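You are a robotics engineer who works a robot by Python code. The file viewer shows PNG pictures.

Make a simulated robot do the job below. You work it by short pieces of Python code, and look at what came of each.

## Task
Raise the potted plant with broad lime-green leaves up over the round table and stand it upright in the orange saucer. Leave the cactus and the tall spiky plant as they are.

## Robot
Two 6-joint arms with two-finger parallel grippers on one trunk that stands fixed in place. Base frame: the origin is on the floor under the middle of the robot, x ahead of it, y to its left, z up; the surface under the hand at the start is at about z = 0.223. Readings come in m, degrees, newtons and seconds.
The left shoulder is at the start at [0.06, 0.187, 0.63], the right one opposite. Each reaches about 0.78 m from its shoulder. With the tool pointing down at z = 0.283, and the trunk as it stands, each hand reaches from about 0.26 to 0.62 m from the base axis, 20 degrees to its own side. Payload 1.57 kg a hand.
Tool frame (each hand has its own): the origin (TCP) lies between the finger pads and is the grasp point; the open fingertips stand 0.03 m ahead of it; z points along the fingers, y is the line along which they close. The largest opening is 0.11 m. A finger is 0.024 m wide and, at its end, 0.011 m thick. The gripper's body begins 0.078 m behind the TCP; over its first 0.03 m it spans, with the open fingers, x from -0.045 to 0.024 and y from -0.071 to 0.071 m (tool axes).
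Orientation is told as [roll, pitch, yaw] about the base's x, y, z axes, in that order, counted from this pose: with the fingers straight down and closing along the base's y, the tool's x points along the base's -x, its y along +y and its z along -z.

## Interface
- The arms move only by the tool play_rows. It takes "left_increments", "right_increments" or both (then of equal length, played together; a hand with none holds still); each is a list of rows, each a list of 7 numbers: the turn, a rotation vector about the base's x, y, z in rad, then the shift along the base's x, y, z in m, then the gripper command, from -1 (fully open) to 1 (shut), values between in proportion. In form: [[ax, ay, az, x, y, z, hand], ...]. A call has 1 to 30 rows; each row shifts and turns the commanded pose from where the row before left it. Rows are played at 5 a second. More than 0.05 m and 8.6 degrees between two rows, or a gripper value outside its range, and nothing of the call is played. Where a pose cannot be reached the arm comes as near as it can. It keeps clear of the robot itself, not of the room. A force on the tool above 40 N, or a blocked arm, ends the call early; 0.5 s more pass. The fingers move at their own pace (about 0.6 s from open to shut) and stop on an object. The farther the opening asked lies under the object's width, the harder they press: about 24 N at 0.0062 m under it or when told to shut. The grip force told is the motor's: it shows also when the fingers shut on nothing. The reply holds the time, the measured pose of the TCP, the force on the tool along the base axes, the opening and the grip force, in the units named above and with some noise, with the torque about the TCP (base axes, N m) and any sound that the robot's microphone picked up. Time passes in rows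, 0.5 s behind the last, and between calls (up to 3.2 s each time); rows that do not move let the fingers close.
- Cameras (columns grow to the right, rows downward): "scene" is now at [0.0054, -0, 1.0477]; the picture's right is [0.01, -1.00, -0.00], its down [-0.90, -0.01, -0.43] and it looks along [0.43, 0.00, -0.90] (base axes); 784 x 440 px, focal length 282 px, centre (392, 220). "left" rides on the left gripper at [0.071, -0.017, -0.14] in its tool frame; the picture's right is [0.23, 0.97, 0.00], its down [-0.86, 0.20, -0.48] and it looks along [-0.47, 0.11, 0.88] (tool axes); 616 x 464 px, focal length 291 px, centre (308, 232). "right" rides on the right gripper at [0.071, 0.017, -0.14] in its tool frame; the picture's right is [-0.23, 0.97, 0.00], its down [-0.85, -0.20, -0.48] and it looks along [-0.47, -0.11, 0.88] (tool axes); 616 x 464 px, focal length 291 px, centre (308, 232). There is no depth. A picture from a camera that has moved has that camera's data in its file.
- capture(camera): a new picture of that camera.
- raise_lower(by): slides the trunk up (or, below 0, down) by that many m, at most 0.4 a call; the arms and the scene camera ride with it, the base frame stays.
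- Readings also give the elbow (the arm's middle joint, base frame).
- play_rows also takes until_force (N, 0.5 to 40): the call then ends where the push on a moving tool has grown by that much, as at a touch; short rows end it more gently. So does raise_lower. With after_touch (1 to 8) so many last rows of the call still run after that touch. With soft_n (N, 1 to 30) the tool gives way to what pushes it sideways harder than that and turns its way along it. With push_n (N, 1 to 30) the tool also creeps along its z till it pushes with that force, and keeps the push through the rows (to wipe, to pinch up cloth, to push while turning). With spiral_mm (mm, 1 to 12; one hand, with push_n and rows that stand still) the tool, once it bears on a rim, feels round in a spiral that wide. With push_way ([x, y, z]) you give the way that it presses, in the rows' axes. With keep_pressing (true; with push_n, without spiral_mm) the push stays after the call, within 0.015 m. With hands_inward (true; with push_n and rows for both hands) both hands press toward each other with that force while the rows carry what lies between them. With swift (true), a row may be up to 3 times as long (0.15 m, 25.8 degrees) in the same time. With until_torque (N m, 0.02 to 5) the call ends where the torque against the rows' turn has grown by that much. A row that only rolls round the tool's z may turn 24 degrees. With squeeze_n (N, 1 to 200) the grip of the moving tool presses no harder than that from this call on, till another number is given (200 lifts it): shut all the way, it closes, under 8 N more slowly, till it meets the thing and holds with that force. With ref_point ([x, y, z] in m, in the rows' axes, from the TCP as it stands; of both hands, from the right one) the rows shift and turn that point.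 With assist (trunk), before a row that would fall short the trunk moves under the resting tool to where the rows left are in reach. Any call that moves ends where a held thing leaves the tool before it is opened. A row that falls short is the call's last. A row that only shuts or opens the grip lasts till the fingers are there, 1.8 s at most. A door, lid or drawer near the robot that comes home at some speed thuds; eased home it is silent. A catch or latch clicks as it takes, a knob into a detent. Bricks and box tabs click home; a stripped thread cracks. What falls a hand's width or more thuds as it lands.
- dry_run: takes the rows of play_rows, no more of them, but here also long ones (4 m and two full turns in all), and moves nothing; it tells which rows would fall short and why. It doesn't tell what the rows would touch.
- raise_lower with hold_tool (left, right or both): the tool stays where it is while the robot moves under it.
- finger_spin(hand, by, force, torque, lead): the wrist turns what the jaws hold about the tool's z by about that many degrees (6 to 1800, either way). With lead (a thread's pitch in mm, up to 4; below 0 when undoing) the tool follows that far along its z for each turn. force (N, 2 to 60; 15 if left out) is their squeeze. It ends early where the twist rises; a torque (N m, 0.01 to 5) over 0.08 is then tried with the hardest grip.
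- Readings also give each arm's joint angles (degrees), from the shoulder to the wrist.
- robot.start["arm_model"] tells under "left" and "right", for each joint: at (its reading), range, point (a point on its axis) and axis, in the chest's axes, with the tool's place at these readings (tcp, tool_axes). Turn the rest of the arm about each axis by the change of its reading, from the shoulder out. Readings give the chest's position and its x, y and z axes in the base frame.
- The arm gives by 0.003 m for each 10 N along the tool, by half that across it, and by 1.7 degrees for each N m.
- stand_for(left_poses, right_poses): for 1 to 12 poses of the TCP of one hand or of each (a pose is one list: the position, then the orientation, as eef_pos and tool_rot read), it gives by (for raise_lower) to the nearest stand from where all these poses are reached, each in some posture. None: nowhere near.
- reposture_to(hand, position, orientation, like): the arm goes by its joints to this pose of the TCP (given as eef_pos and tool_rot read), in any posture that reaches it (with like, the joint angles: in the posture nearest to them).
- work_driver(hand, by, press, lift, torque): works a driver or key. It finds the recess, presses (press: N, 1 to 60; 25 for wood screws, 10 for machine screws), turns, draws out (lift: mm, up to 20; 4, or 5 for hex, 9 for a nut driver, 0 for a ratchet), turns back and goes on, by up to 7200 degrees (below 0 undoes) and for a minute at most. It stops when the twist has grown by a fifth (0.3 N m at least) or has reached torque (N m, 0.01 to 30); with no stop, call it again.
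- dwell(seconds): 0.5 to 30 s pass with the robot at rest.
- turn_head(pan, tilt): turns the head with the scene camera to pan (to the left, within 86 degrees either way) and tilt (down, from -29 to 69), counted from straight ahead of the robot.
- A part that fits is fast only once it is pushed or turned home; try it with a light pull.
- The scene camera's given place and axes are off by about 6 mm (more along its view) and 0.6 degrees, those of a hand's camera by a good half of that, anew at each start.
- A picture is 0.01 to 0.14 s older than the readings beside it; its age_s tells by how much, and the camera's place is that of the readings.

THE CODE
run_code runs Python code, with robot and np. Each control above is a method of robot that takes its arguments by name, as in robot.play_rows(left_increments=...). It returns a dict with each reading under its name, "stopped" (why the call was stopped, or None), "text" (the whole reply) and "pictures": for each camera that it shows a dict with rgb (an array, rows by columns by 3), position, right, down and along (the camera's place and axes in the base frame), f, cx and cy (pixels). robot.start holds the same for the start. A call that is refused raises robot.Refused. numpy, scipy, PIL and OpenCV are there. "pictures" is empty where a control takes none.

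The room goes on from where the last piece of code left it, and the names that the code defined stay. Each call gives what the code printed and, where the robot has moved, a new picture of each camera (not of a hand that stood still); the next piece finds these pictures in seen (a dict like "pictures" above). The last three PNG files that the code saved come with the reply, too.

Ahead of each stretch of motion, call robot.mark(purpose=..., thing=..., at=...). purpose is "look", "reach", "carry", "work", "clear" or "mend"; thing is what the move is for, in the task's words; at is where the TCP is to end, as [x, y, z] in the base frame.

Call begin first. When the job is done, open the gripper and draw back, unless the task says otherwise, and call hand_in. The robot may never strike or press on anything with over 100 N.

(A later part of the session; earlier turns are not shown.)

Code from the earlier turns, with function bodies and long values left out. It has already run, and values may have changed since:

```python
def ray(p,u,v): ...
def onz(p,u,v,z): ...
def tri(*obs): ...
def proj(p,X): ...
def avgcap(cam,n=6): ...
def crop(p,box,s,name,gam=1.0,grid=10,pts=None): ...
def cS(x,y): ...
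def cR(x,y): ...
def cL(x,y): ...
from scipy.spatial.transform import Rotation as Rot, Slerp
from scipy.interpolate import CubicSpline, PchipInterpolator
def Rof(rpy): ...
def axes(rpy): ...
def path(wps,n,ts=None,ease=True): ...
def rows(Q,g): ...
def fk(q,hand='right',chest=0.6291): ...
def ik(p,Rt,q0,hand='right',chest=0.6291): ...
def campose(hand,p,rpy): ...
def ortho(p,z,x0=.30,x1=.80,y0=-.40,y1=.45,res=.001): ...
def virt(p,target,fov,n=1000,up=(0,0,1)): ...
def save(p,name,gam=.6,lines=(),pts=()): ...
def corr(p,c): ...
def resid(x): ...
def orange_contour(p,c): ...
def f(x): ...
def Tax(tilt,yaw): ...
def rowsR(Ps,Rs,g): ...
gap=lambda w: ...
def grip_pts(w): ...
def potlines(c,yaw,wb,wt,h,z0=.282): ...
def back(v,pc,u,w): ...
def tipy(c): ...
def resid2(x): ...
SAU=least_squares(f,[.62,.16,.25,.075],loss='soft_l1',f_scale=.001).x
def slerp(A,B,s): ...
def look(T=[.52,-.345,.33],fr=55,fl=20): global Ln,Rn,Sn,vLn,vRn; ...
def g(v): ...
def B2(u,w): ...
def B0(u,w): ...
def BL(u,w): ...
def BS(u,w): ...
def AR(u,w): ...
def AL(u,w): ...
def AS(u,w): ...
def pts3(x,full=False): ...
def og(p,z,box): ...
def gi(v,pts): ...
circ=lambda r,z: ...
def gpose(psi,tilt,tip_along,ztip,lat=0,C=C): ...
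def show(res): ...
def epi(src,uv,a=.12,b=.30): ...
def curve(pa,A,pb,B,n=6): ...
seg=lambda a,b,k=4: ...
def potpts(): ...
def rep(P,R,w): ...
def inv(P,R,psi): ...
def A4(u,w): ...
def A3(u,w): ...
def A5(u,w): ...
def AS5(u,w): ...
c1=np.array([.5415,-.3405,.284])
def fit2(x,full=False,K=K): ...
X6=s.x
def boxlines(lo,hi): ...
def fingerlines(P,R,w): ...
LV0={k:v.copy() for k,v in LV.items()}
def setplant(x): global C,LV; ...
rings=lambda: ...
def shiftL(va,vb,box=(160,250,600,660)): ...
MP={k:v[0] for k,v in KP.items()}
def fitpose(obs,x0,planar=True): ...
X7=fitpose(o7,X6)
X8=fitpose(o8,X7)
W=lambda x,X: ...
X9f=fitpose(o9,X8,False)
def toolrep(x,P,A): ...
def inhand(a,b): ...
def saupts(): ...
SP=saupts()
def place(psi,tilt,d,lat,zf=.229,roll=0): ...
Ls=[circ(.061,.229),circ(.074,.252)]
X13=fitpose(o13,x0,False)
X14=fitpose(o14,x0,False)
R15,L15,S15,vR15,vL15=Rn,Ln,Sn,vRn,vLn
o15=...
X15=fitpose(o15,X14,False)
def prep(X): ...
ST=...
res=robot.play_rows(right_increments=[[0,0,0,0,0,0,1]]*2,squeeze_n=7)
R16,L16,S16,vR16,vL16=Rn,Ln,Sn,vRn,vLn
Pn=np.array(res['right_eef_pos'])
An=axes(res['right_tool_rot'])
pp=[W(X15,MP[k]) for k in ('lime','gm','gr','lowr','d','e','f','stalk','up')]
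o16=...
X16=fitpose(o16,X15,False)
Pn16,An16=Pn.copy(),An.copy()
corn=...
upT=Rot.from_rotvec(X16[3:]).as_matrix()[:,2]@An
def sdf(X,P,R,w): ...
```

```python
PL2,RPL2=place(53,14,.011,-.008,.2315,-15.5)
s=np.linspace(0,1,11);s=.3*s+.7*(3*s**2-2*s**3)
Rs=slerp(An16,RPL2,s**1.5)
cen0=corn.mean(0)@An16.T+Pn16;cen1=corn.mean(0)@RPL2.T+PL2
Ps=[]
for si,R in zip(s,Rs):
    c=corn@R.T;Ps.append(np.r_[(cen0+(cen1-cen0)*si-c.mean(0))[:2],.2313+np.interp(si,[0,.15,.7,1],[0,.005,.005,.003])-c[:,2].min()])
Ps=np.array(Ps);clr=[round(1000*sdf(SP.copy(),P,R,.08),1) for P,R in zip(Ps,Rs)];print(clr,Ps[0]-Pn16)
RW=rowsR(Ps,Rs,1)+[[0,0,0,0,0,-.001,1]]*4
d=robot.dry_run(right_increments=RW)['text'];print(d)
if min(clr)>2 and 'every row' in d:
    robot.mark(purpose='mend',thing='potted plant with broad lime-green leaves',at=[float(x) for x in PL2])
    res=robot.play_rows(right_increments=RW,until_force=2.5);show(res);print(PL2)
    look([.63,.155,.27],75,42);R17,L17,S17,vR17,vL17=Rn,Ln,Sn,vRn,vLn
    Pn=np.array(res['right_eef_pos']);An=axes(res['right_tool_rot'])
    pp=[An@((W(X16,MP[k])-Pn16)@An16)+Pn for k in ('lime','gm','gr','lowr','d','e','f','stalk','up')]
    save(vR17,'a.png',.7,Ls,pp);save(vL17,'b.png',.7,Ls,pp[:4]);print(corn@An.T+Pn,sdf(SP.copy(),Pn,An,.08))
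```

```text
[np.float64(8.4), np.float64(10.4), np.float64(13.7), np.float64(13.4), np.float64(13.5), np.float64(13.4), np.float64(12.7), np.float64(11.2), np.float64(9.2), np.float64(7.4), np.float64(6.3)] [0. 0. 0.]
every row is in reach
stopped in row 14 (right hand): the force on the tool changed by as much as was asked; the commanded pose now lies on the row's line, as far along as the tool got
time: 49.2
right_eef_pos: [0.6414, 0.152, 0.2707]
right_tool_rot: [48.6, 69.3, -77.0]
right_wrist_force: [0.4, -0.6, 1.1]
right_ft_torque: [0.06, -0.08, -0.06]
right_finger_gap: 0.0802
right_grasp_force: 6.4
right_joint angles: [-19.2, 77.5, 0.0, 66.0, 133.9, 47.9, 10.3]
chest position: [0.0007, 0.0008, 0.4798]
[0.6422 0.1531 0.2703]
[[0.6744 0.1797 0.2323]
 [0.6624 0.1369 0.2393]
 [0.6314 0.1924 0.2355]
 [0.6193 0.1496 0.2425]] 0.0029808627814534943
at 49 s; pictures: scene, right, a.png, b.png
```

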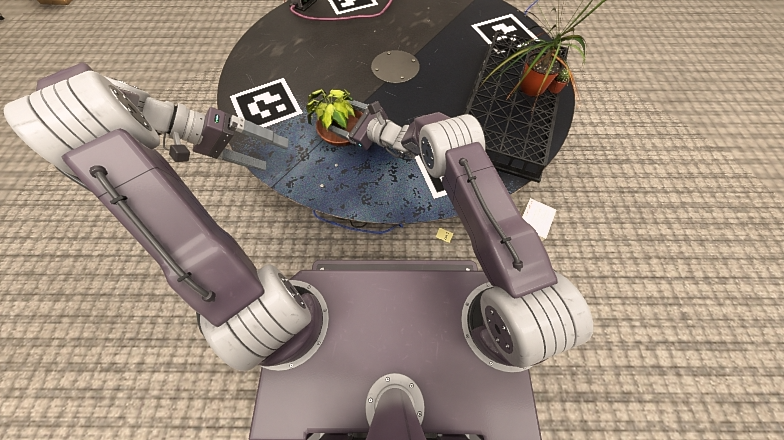

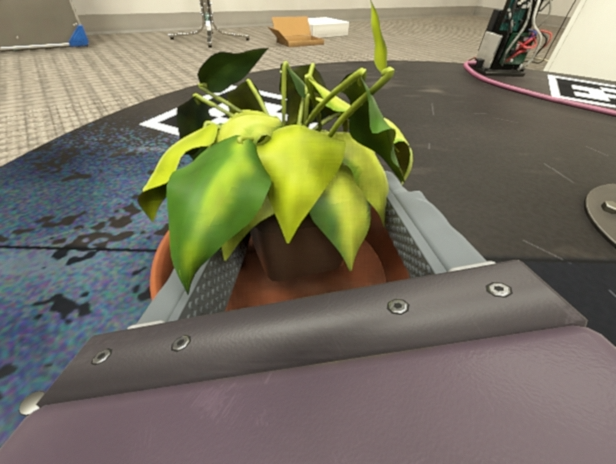

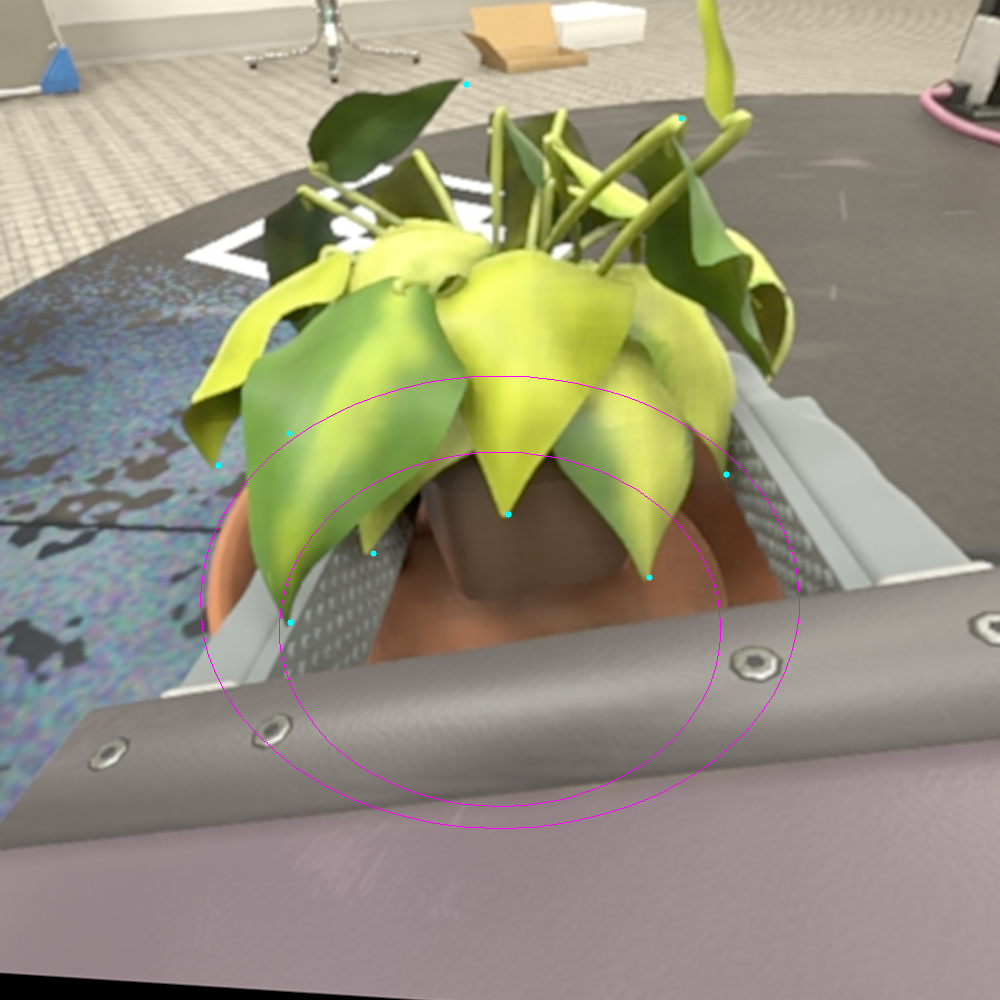

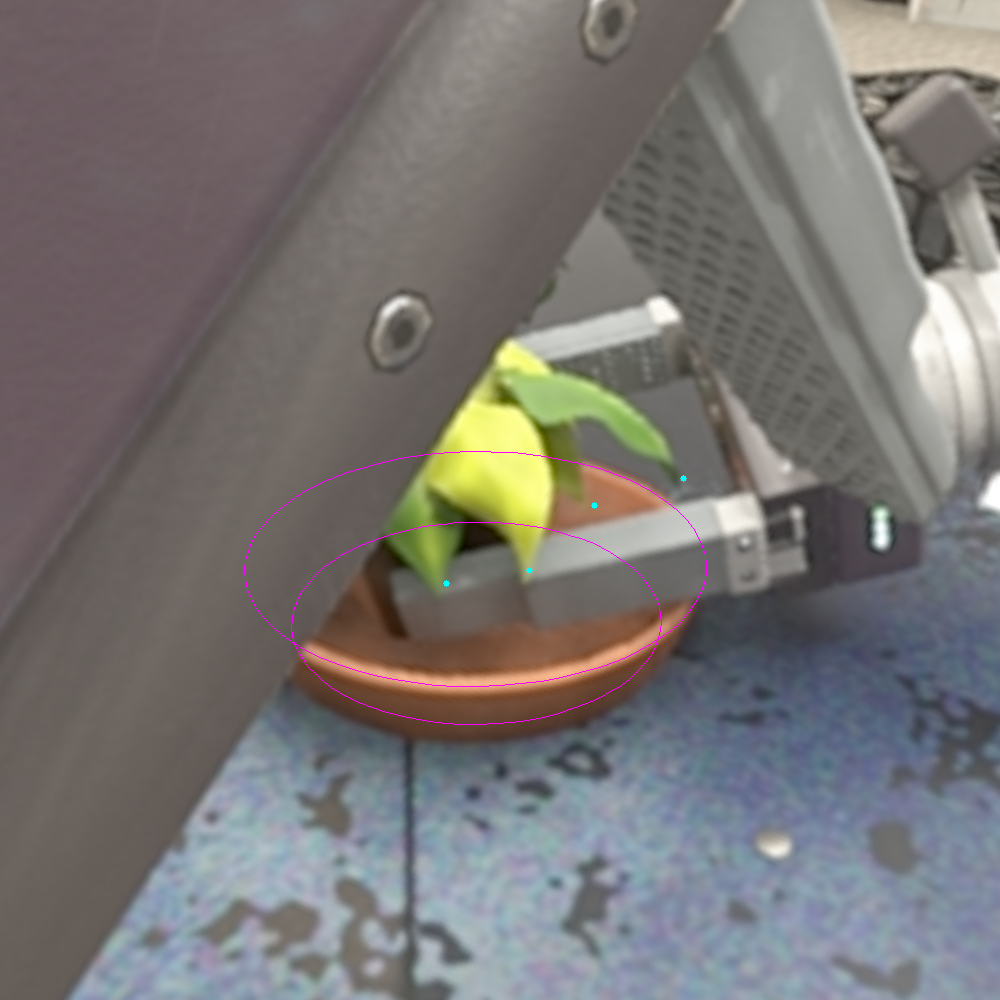

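```python
u_=np.array([np.cos(np.radians(53)),np.sin(np.radians(53)),0]);v_=np.array([-u_[1],u_[0],0]);yv=RPL2[:,1];zv=RPL2[:,2]
ws=[.084,.09,.096,.103,.11,.11];sh=[.0005,.0025,.003,.0035,.0035,.002]
RW=[[0,0,0,*[float(x) for x in yv*d+v_*d*.2],gap(w)] for w,d in zip(ws,sh)]
robot.mark(purpose='clear',thing='potted plant with broad lime-green leaves',at=[float(x) for x in Pn+.015*yv+.003*v_])
res=robot.play_rows(right_increments=RW);show(res)
look([.63,.155,.27],75,42);R18,L18,S18,vR18,vL18=Rn,Ln,Sn,vRn,vLn
Pn=np.array(res['right_eef_pos']);An=axes(res['right_tool_rot'])
save(vR18,'a.png',.7,Ls,pp);save(vL18,'b.png',.7,Ls,pp[:4]);print(sdf(SP.copy(),Pn,An,.11))
```

```text
None
time: 50.9
right_eef_pos: [0.6508, 0.1461, 0.2741]
right_tool_rot: [48.3, 68.9, -77.3]
right_wrist_force: [0.4, -0.5, -1.0]
right_ft_torque: [0.01, -0.02, 0.01]
right_finger_gap: 0.1098
right_grasp_force: 0.0
right_joint angles: [-18.0, 78.1, 0.0, 62.8, 130.6, 46.6, 13.5]
chest position: [0.0007, 0.0009, 0.4798]
0.0019479165244295565
at 51 s; pictures: scene, right, a.png, b.png
```

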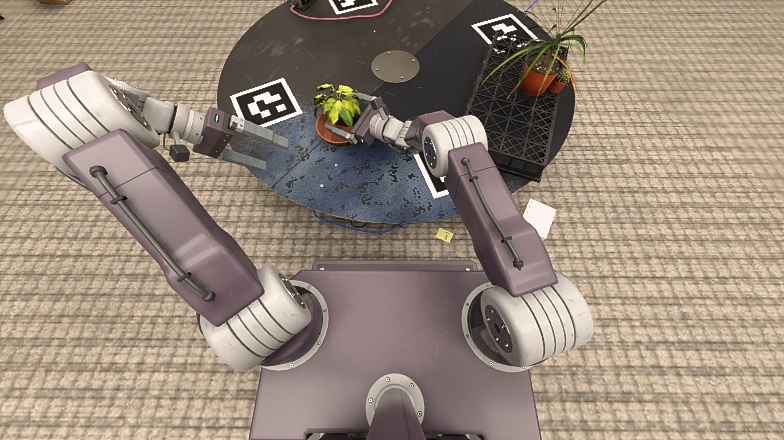

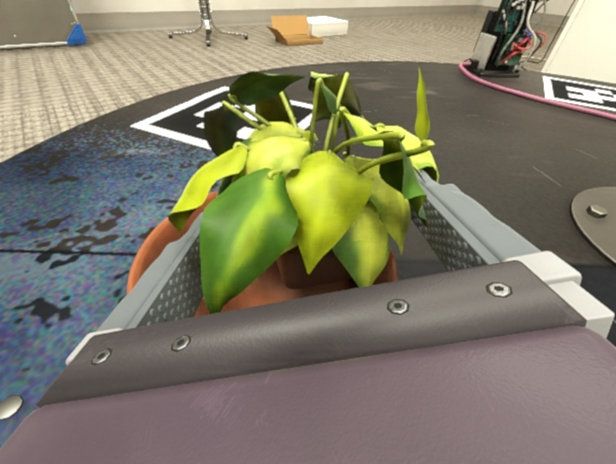

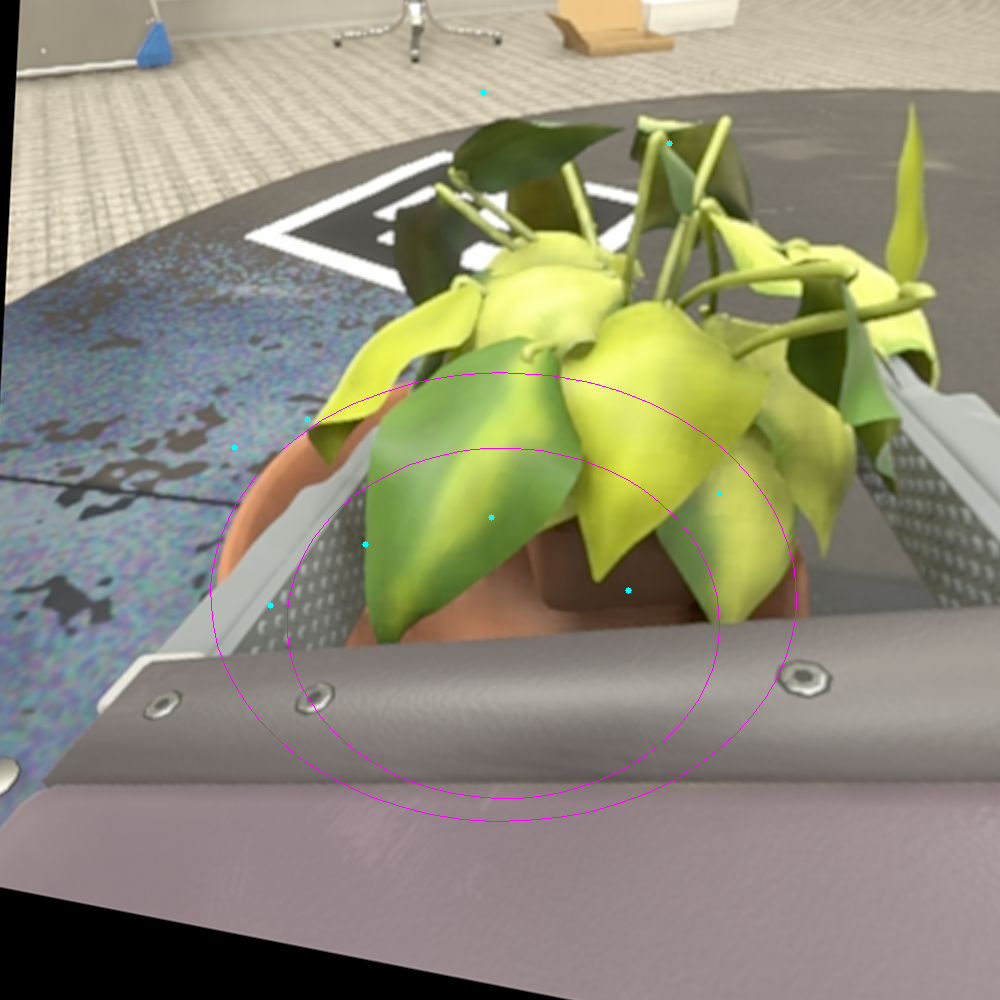

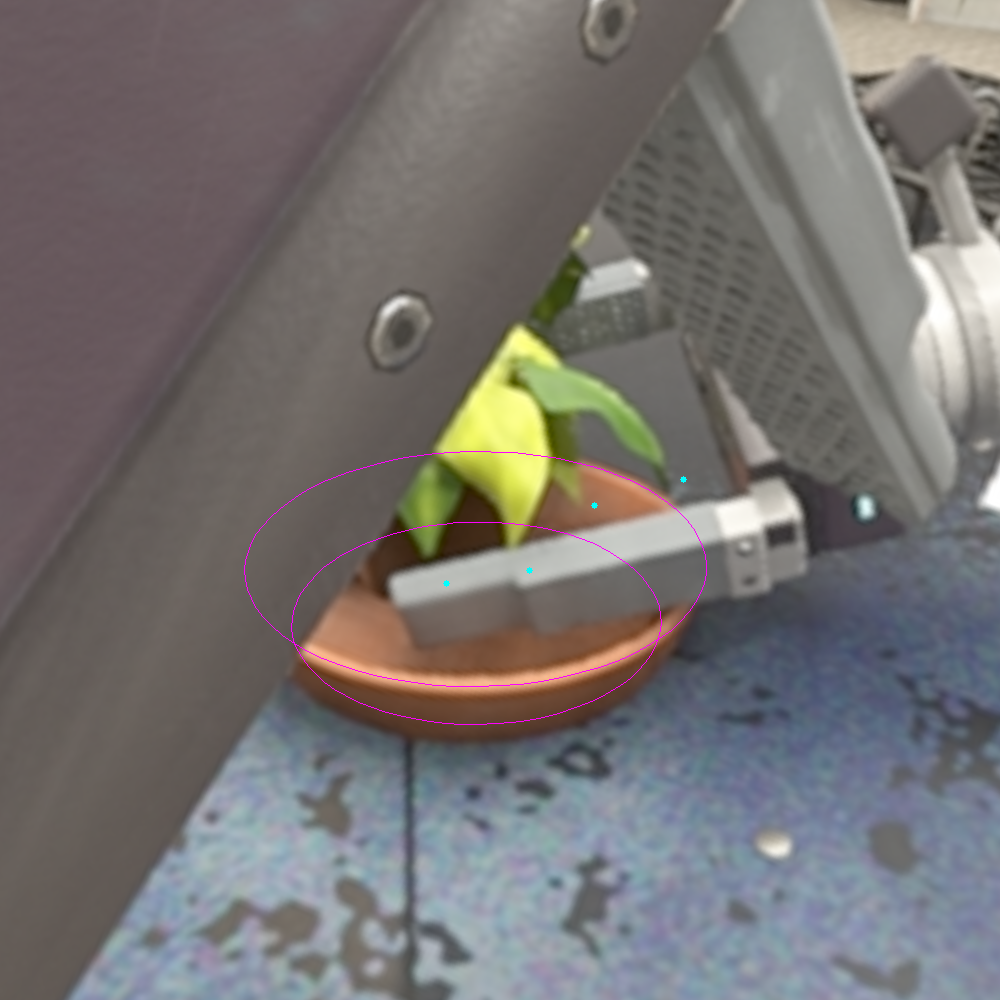

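```python
o18=[('lime',vR18,331,466),('d',vR18,597,584),('f',vR18,823,560),('dark',vR18,896,498),('glbase',vR18,439,188),('stalk',vR18,850,270),('up',vR18,626,129),('grbase',vR18,532,352),('stalk2',vR18,926,292),
('lime',vL18,510,558),('gm',vL18,428,562),('lowr',vL18,579,506),('gr',vL18,668,497),('stalk',vL18,583,233)]
X18=fitpose(o18,X14,False);prep(X18)
def fingerframe(X,P,A,w):
    R=Rot.from_rotvec(X[3:]).as_matrix()
    for nm,y,x in (('Lin',-w/2,.012),('Lout',-w/2-.015,.012),('Rin top',w/2,.012),('Rin bot',w/2,-.012)):
        print(nm,[((np.array(P)+A@[x,y,z]-c1-X[:3])@R*1000).round().astype(int).tolist() for z in (.03,0,-.02,-.04,-.06)])
fingerframe(X18,Pn,An,.11)
vS18=virt(S18,[.64,.15,.27],20);save(vS18,'a.png',.6,Ls)
```

```text
[ 0.1254  0.4947 -0.0499] [  0.0941   3.4589 -22.7614] rms px 1.57
bottom centre [0.6669 0.1542 0.2341] offset [ 0.0327 -0.0075] up [ 0.0584 -0.0134  0.9982]
[array([0.6957, 0.1678, 0.2326]), array([0.6805, 0.1254, 0.2329]), array([0.6534, 0.183 , 0.2353]), array([0.6382, 0.1406, 0.2356])]
left corner [ 0.0002 -0.0229  0.0321] right corner [-0.025   0.0336  0.0087] centre [-0.0124  0.0054  0.0204]
lime [ 0.0179 -0.0589 -0.0088]
gm [ 0.0163 -0.0508  0.0148]
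gr [-0.0004 -0.0328 -0.058 ]
lowr [-0.0039 -0.0262 -0.0307]
e [-0.0218  0.0232 -0.036 ]
f [-0.0124  0.0441 -0.0209]
{'gr': 19.8, 'lime': 6.1, 'gm': 5.6, 'b': 22.7, 'lowr': 32.1, 'd': 35.7, 'e': 10.8, 'yl': 25.9, 'pot': 9.6, 'limebox': 1.1, 'bridge': 2.5}
Lin [[-60, 28, 26], [-68, -1, 32], [-74, -19, 37], [-79, -38, 41], [-84, -57, 45]]
Lout [[-74, 30, 21], [-82, 2, 28], [-87, -17, 32], [-93, -35, 36], [-98, -54, 40]]
Rin top [[42, 7, 61], [34, -21, 68], [29, -40, 72], [23, -58, 76], [18, -77, 81]]
Rin bot [[48, 1, 39], [40, -28, 46], [35, -46, 50], [30, -65, 54], [24, -84, 59]]
at 51 s; pictures: a.png
```

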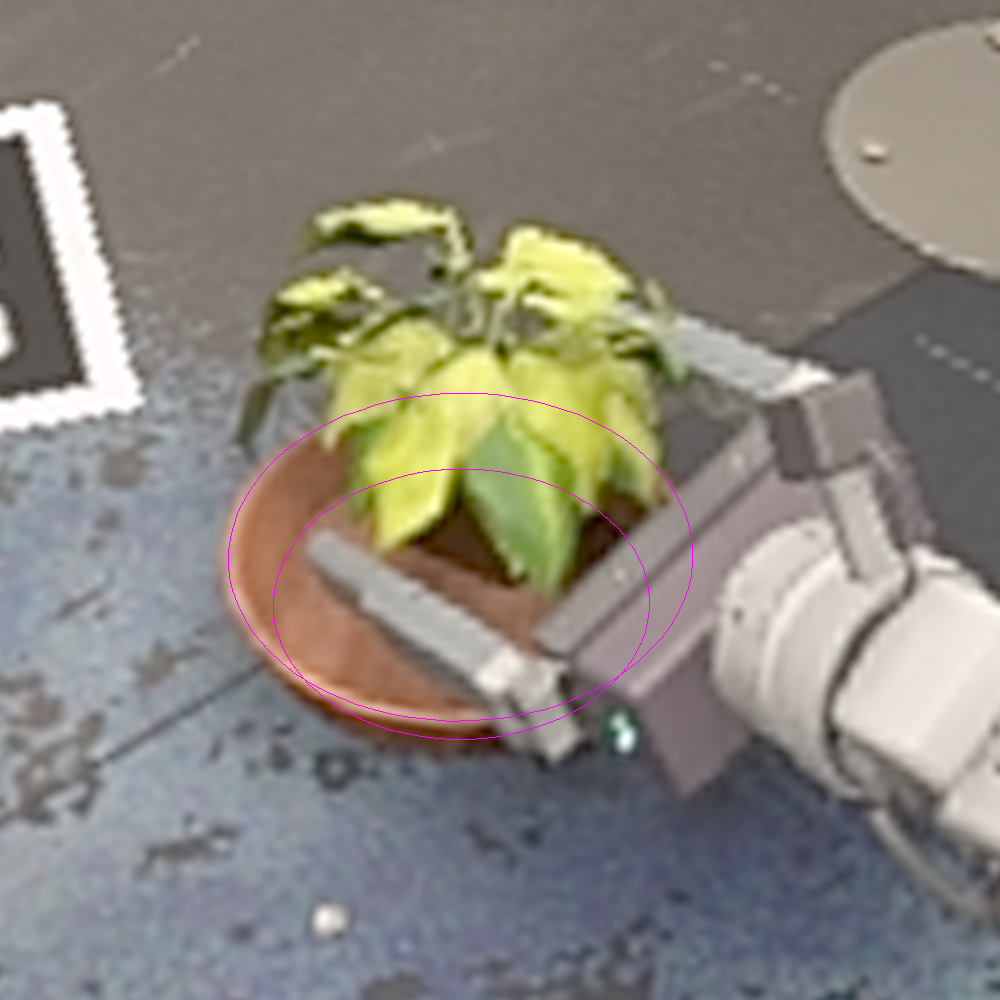

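```python
piv=np.array([.012,-.055,-.009]);pw=Pn+An@piv;print(pw)
LVw={k:np.array([W(X18,p) for p in v]) for k,v in LV0.items()};LVw['dark']=np.array([W(X18,MP['dark'])])
for left,bk in ((.012,.004),(.017,.006),(.02,.008)):
    for t,roll in ((14,-11),(18,-11),(22,-11),(22,-13)):
        R=Tax(t,53)@Rot.from_euler('z',roll,degrees=True).as_matrix();dv=left*v_-bk*u_
        dz=next(z for z in np.arange(-.005,.03,.0005) if sdf(SP.copy(),pw+dv+[0,0,z]-R@piv,R,.11)>.0015 and (pw+[0,0,z]+R@([-.012,-.066,.03]-piv))[2]>.234)
        P=pw+dv+[0,0,dz]-R@piv
        print(left,bk,t,roll,'dz',round(dz,4),{k:round(float(1000*sdf(X+dv,P,R,.11))) for k,X in LVw.items() if k in('gr','e','dark','lime','bridge')})
```

```text
[0.6004 0.1727 0.2727]
0.012 0.004 14 -11 dz 0.003 {'gr': 20, 'lime': 3, 'e': 10, 'bridge': 1, 'dark': 4}
0.012 0.004 18 -11 dz 0.0015 {'gr': 20, 'lime': 4, 'e': 10, 'bridge': 1, 'dark': 4}
0.012 0.004 22 -11 dz -0.0 {'gr': 19, 'lime': 6, 'e': 10, 'bridge': 1, 'dark': 4}
0.012 0.004 22 -13 dz -0.0 {'gr': 19, 'lime': 6, 'e': 10, 'bridge': 1, 'dark': 3}
0.017 0.006 14 -11 dz 0.0055 {'gr': 19, 'lime': 0, 'e': 10, 'bridge': -2, 'dark': 4}
0.017 0.006 18 -11 dz 0.0045 {'gr': 19, 'lime': 2, 'e': 10, 'bridge': -1, 'dark': 4}
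0.017 0.006 22 -11 dz 0.004 {'gr': 19, 'lime': 2, 'e': 10, 'bridge': -1, 'dark': 4}
0.017 0.006 22 -13 dz 0.004 {'gr': 18, 'lime': 2, 'e': 11, 'bridge': -1, 'dark': 4}
0.02 0.008 14 -11 dz 0.0075 {'gr': 19, 'lime': -1, 'e': 11, 'bridge': -3, 'dark': 4}
0.02 0.008 18 -11 dz 0.0075 {'gr': 19, 'lime': -1, 'e': 11, 'bridge': -3, 'dark': 4}
0.02 0.008 22 -11 dz 0.0075 {'gr': 18, 'lime': -1, 'e': 11, 'bridge': -3, 'dark': 5}
0.02 0.008 22 -13 dz 0.007 {'gr': 18, 'lime': 0, 'e': 12, 'bridge': -3, 'dark': 5}
at 51 s; pictures: none, as the robot has not moved
```

```python
def hp(left,bk,t,roll,psi=53,clr=.002):
    R=Tax(t,psi)@Rot.from_euler('z',roll,degrees=True).as_matrix();dv=left*v_-bk*u_
    dz=next(z for z in np.arange(0,.05,.00025) if sdf(SP.copy(),pw+dv+[0,0,z]-R@piv,R,.11)>clr and (pw+[0,0,z]+R@([-.012,-.066,.03]-piv))[2]>.2345)
    return pw+dv+[0,0,dz]-R@piv,R,dz
fW=PchipInterpolator([0,.5,1],[[0,0,14,-15.5],[.009,.003,19,-11],[.017,.012,21,-10]])
PR=[hp(*fW(s)) for s in np.linspace(0,1,9)];print([round(p[2],4) for p in PR],PR[0][0]-Pn)
Ps=[Pn]+[p[0] for p in PR[1:]];Rs=[p[1] for p in PR]
RW=rowsR(Ps,Rs,-1);d=robot.dry_run(right_increments=RW)['text'];print(d)
robot.mark(purpose='clear',thing='potted plant with broad lime-green leaves',at=[float(x) for x in Ps[-1]])
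res=robot.play_rows(right_increments=RW,until_force=4);show(res);CMD=(Ps[-1],Rs[-1])
look([.63,.155,.27],75,42);R19,L19,S19,vR19,vL19=Rn,Ln,Sn,vRn,vLn
Pn=np.array(res['right_eef_pos']);An=axes(res['right_tool_rot'])
pp=[W(X18,MP[k]) for k in ('lime','gm','gr','lowr','d','e','f','stalk','up')]
save(vR19,'a.png',.7,Ls,pp);save(vL19,'b.png',.7,Ls,pp[:4])
```

```text
[np.float64(0.0), np.float64(0.0), np.float64(0.0), np.float64(0.0), np.float64(0.0), np.float64(0.001), np.float64(0.0028), np.float64(0.0048), np.float64(0.007)] [ 0.0002  0.0004 -0.0006]
every row is in reach
None
time: 53.0
right_eef_pos: [0.6289, 0.145, 0.2734]
right_tool_rot: [25.3, 66.9, -100.4]
right_wrist_force: [0.0, 0.0, -1.3]
right_ft_torque: [-0.03, -0.04, -0.01]
right_finger_gap: 0.1098
right_grasp_force: 0.1
right_joint angles: [-19.5, 70.7, 0.0, 73.2, 130.0, 41.6, 18.5]
chest position: [0.0007, 0.0009, 0.4798]
at 53 s; pictures: scene, right, a.png, b.png
```

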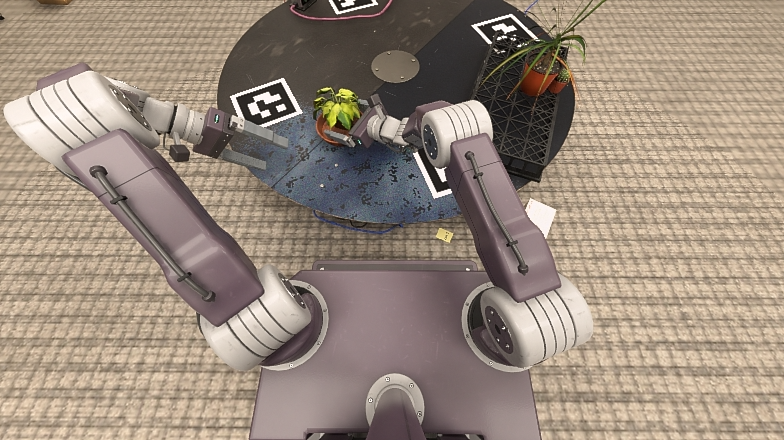

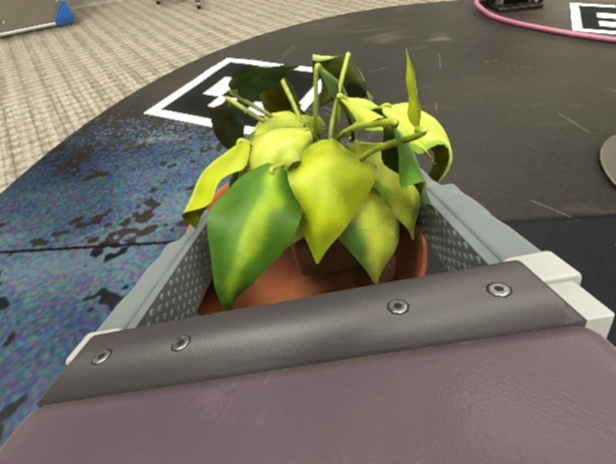

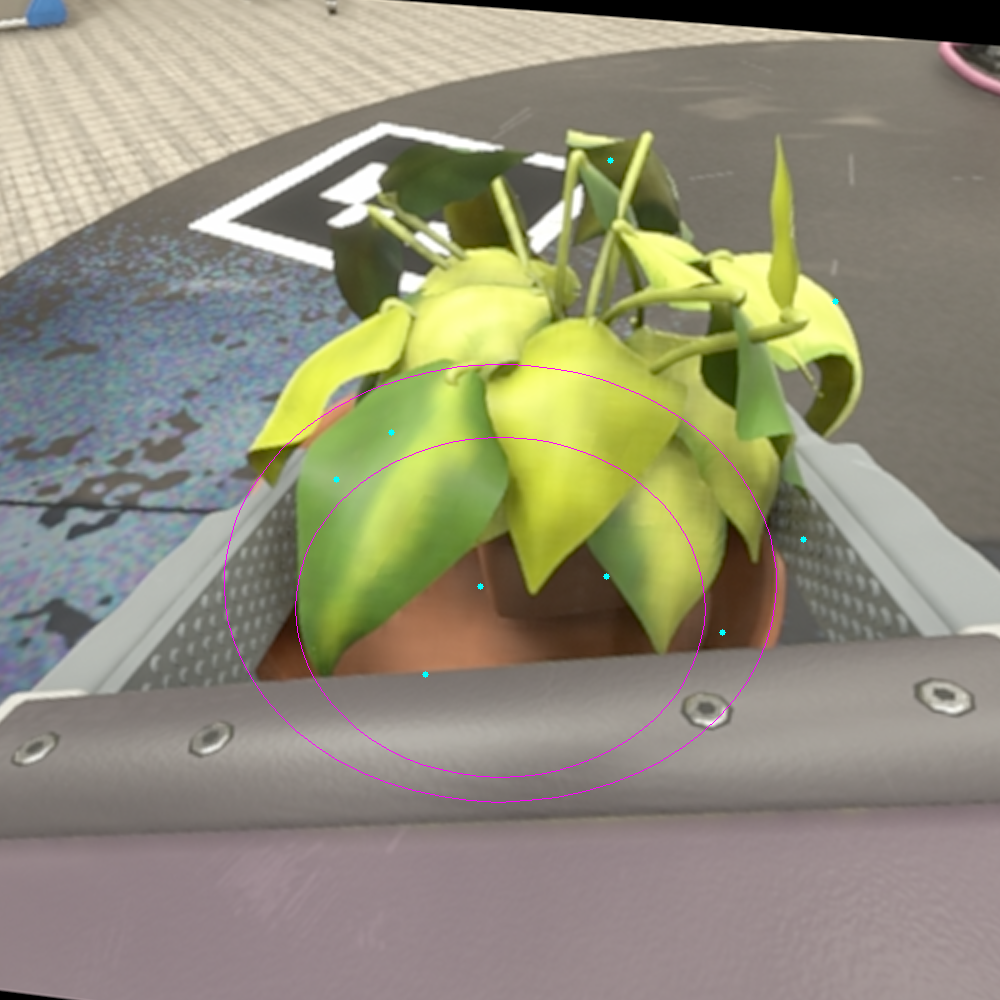

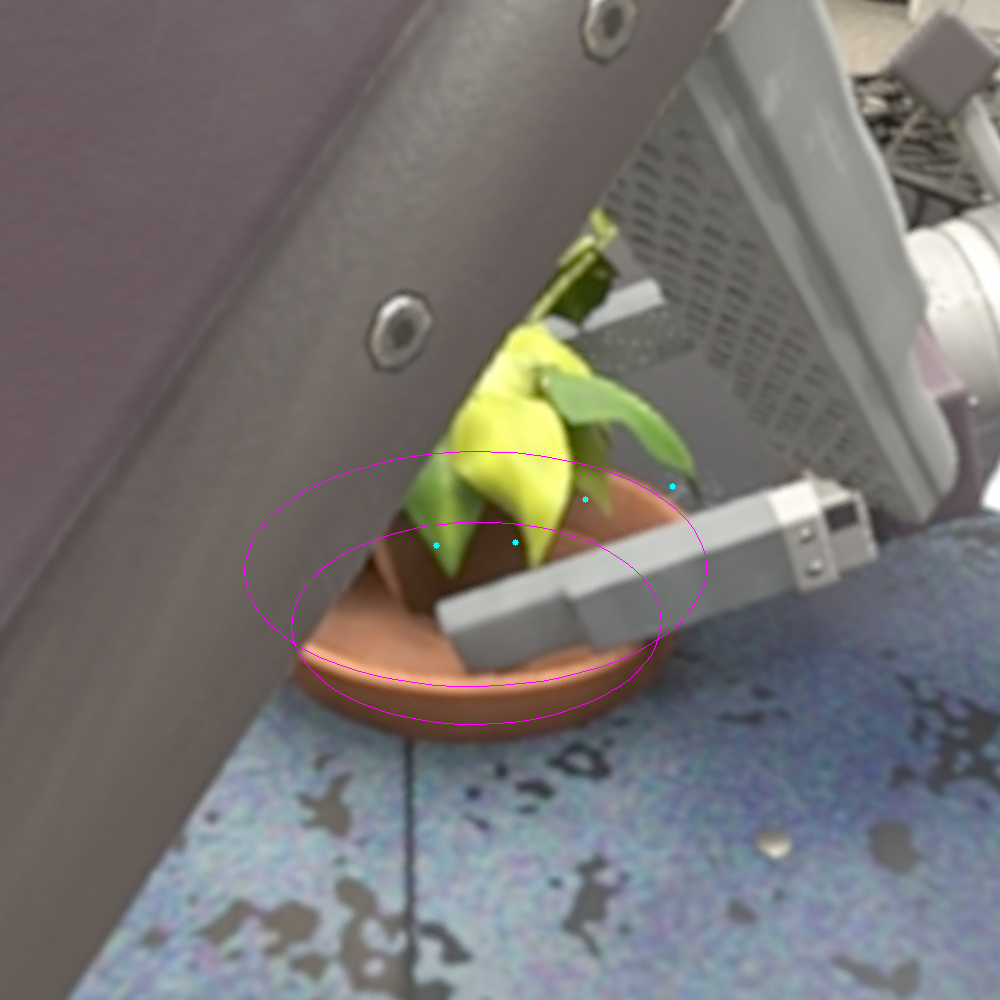

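```python
o19=[('lime',vR19,274,488),('d',vR19,534,597),('e',vR19,662,658),('f',vR19,755,566),('dark',vR19,808,498),('glbase',vR19,371,210),('stalk',vR19,738,294),('up',vR19,535,153),('grbase',vR19,453,376),('stalk2',vR19,800,321),
('lime',vL19,535,571),('gm',vL19,451,582),('lowr',vL19,607,519),('gr',vL19,700,505),('stalk',vL19,592,240)]
X19=fitpose(o19,X18,False);prep(X19);fingerframe(X19,Pn,An,.11);print('dark',((W(X19,MP['dark'])-Pn)@An))
```

```text
[ 0.1101  0.493  -0.0488] [ -2.938    3.7957 -25.6298] rms px 1.29
bottom centre [0.6516 0.1525 0.2352] offset [ 0.0173 -0.0092] up [0.0753 0.035  0.9966]
[array([0.6809, 0.1645, 0.2326]), array([0.6637, 0.1231, 0.2353]), array([0.6395, 0.1819, 0.2351]), array([0.6223, 0.1404, 0.2378])]
left corner [ 0.0034 -0.0159  0.0383] right corner [-0.0173  0.0413  0.0124] centre [-0.007   0.0127  0.0254]
lime [ 0.0148 -0.0561 -0.0009]
gm [ 0.0155 -0.0464  0.0222]
gr [-0.0037 -0.0314 -0.0508]
lowr [-0.0047 -0.0227 -0.0239]
e [-0.0179  0.0279 -0.0315]
f [-0.0055  0.0486 -0.0185]
{'gr': 21.2, 'lime': 3.0, 'gm': 9.0, 'b': 26.0, 'lowr': 35.3, 'd': 34.8, 'e': 6.3, 'yl': 33.0, 'pot': 4.7, 'limebox': 0.7, 'bridge': 1.7}
Lin [[-68, 21, 27], [-74, -7, 36], [-78, -25, 42], [-83, -44, 47], [-87, -63, 53]]
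Lout [[-82, 24, 24], [-89, -4, 33], [-93, -23, 38], [-97, -42, 44], [-101, -60, 50]]
Rin top [[38, 4, 50], [32, -24, 59], [28, -42, 65], [24, -61, 70], [19, -80, 76]]
Rin bot [[42, -3, 28], [36, -31, 36], [32, -50, 42], [27, -69, 48], [23, -87, 53]]
dark [ 0.0155  0.054  -0.0329]
at 53 s; pictures: none, as the robot has not moved
```

```python
fW=PchipInterpolator([0,1],[[.017,.012,21,-10,53],[.018,.038,24,-10,46]])
PR=[hp(*fW(s)) for s in np.linspace(0,1,8)];print([round(float(p[2]),4) for p in PR])
RW=rowsR([p[0] for p in PR],[p[1] for p in PR],-1);d=robot.dry_run(right_increments=RW)['text'];print(d)
robot.mark(purpose='clear',thing='potted plant with broad lime-green leaves',at=[float(x) for x in PR[-1][0]])
res=robot.play_rows(right_increments=RW,until_force=4);show(res);CMD=PR[-1][:2]
look([.63,.155,.27],70,42);R20,L20,S20,vR20,vL20=Rn,Ln,Sn,vRn,vLn
Pn=np.array(res['right_eef_pos']);An=axes(res['right_tool_rot'])
pp=[W(X19,MP[k]) for k in ('lime','gm','gr','lowr','d','e','f','stalk','up')]
save(vR20,'a.png',.7,Ls,pp);save(vL20,'b.png',.7,Ls,pp[:4])
```

```text
[0.007, 0.0088, 0.009, 0.0088, 0.0083, 0.0092, 0.011, 0.0125]
every row is in reach
None
time: 54.7
right_eef_pos: [0.6082, 0.1183, 0.2787]
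right_tool_rot: [21.5, 64.2, -110.6]
right_wrist_force: [-0.7, 0.5, -0.1]
right_ft_torque: [-0.04, 0.02, 0.01]
right_finger_gap: 0.1098
right_grasp_force: 0.1
right_joint angles: [-20.5, 62.7, 0.0, 88.5, 143.6, 41.3, 8.1]
chest position: [0.0007, 0.0008, 0.4798]
at 55 s; pictures: scene, right, a.png, b.png
```

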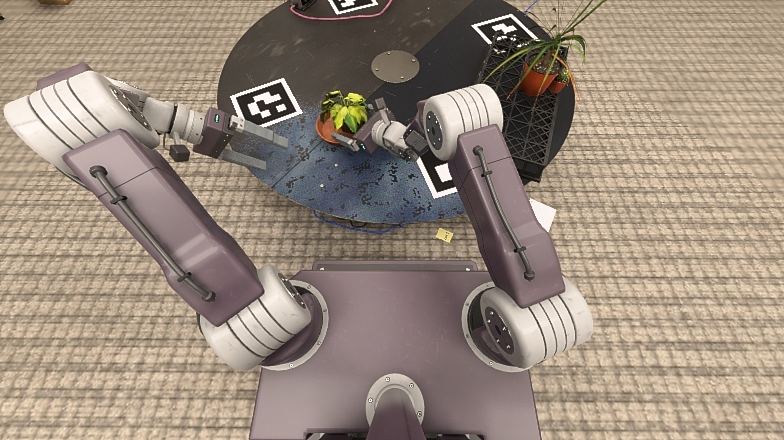

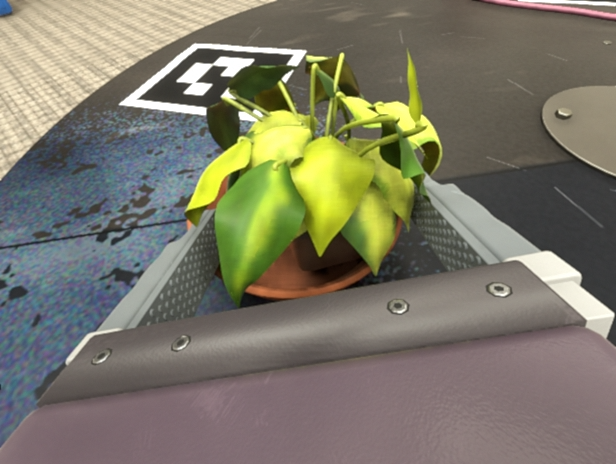

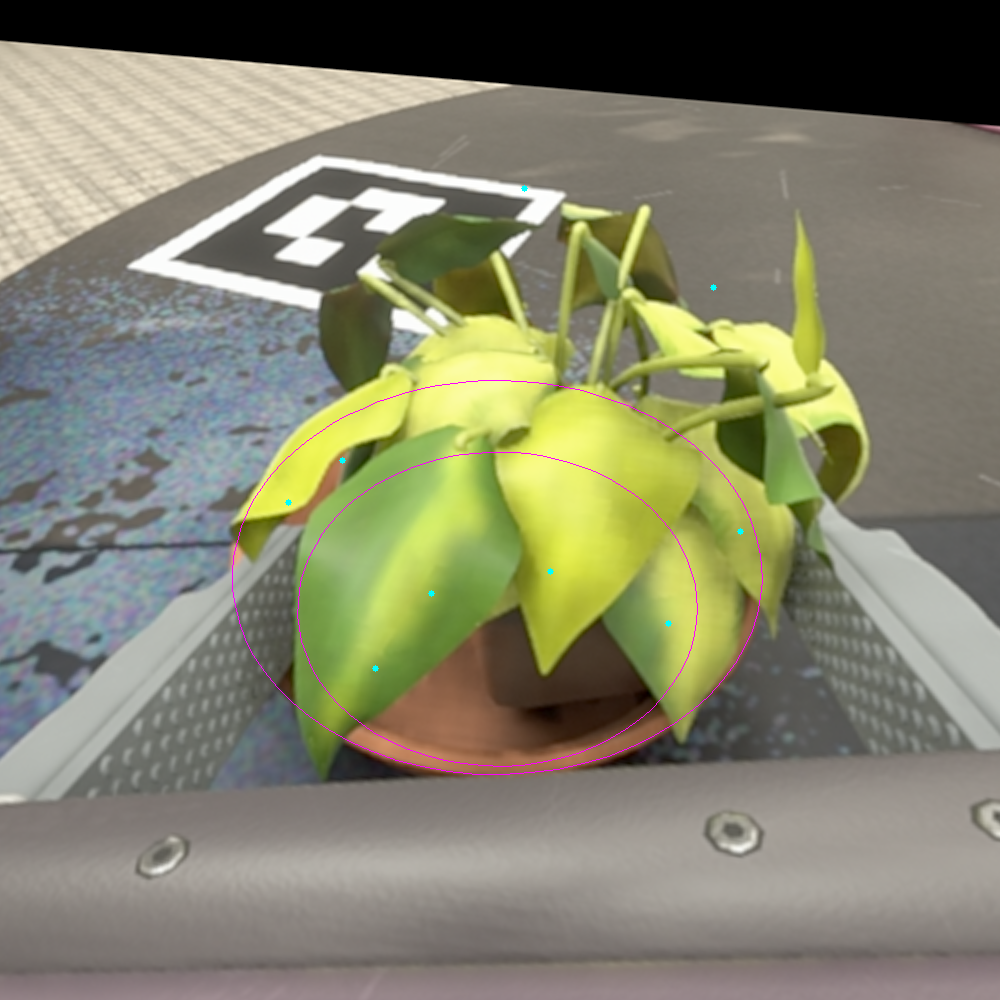

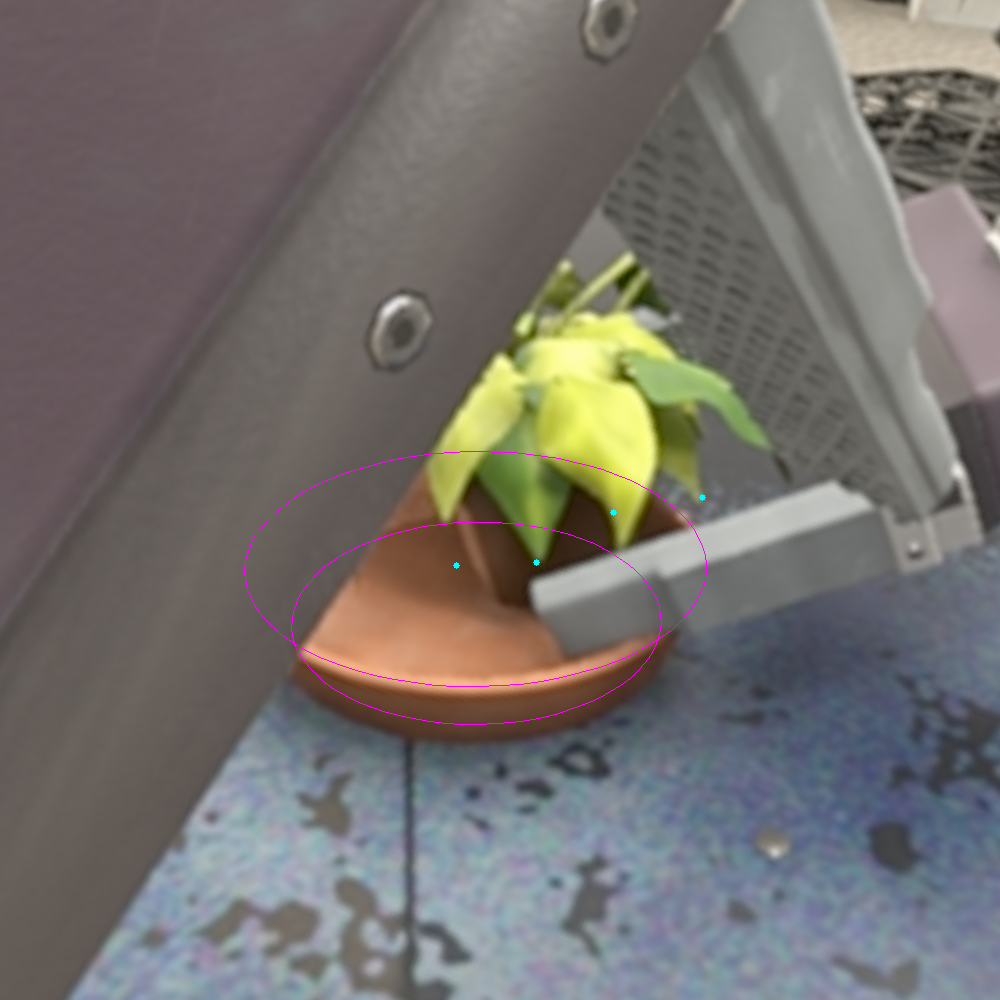

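```python
o20=[('lime',vR20,253,563),('gr',vR20,324,783),('d',vR20,545,677),('e',vR20,682,746),('f',vR20,773,640),('dark',vR20,833,572),('glbase',vR20,364,279),('stalk',vR20,760,362),('up',vR20,534,222),('grbase',vR20,464,440),('stalk2',vR20,824,390),
('lime',vL20,621,552),('gm',vL20,540,567),('lowr',vL20,696,503),('gr',vL20,790,484),('stalk',vL20,629,257)]
X20=fitpose(o20,X19,False);prep(X20);fingerframe(X20,Pn,An,.11);print('dark',((W(X20,MP['dark'])-Pn)@An))
vS20=virt(S20,[.63,.14,.27],20);save(vS20,'a.png',.6,Ls)
crop(R20,(340,90,500,290),6,'b.png',.55)
```

```text
[ 0.0896  0.4692 -0.0479] [ -4.9881   7.1035 -29.4215] rms px 2.52
bottom centre [0.6311 0.1287 0.2361] offset [-0.0032 -0.0329] up [0.14   0.0519 0.9888]
[array([0.6609, 0.1387, 0.2314]), array([0.6412, 0.0986, 0.2363]), array([0.6209, 0.1589, 0.236 ]), array([0.6012, 0.1188, 0.2409])]
left corner [ 0.0036 -0.0203  0.0434] right corner [-0.0175  0.0382  0.0209] centre [-0.007   0.009   0.0321]
lime [ 0.0151 -0.0581  0.0018]
gm [ 0.0158 -0.0497  0.0255]
gr [-0.0038 -0.0307 -0.0464]
lowr [-0.0048 -0.0236 -0.019 ]
e [-0.0183  0.0273 -0.0237]
f [-0.0059  0.0473 -0.0096]
{'gr': 21.8, 'lime': 3.3, 'gm': 6.1, 'b': 23.7, 'lowr': 33.7, 'd': 34.9, 'e': 7.6, 'yl': 32.4, 'pot': 7.2, 'limebox': 0.5, 'bridge': 1.0}
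Lin [[-65, 18, 29], [-73, -10, 37], [-78, -28, 42], [-84, -47, 48], [-89, -65, 53]]
Lout [[-79, 21, 25], [-87, -7, 33], [-92, -25, 39], [-98, -44, 44], [-103, -62, 50]]
Rin top [[40, -5, 54], [32, -32, 62], [26, -51, 68], [21, -69, 73], [16, -88, 79]]
Rin bot [[43, -12, 31], [36, -40, 40], [30, -59, 45], [25, -77, 51], [20, -96, 56]]
dark [ 0.015   0.0537 -0.0238]
at 55 s; pictures: a.png, b.png
```

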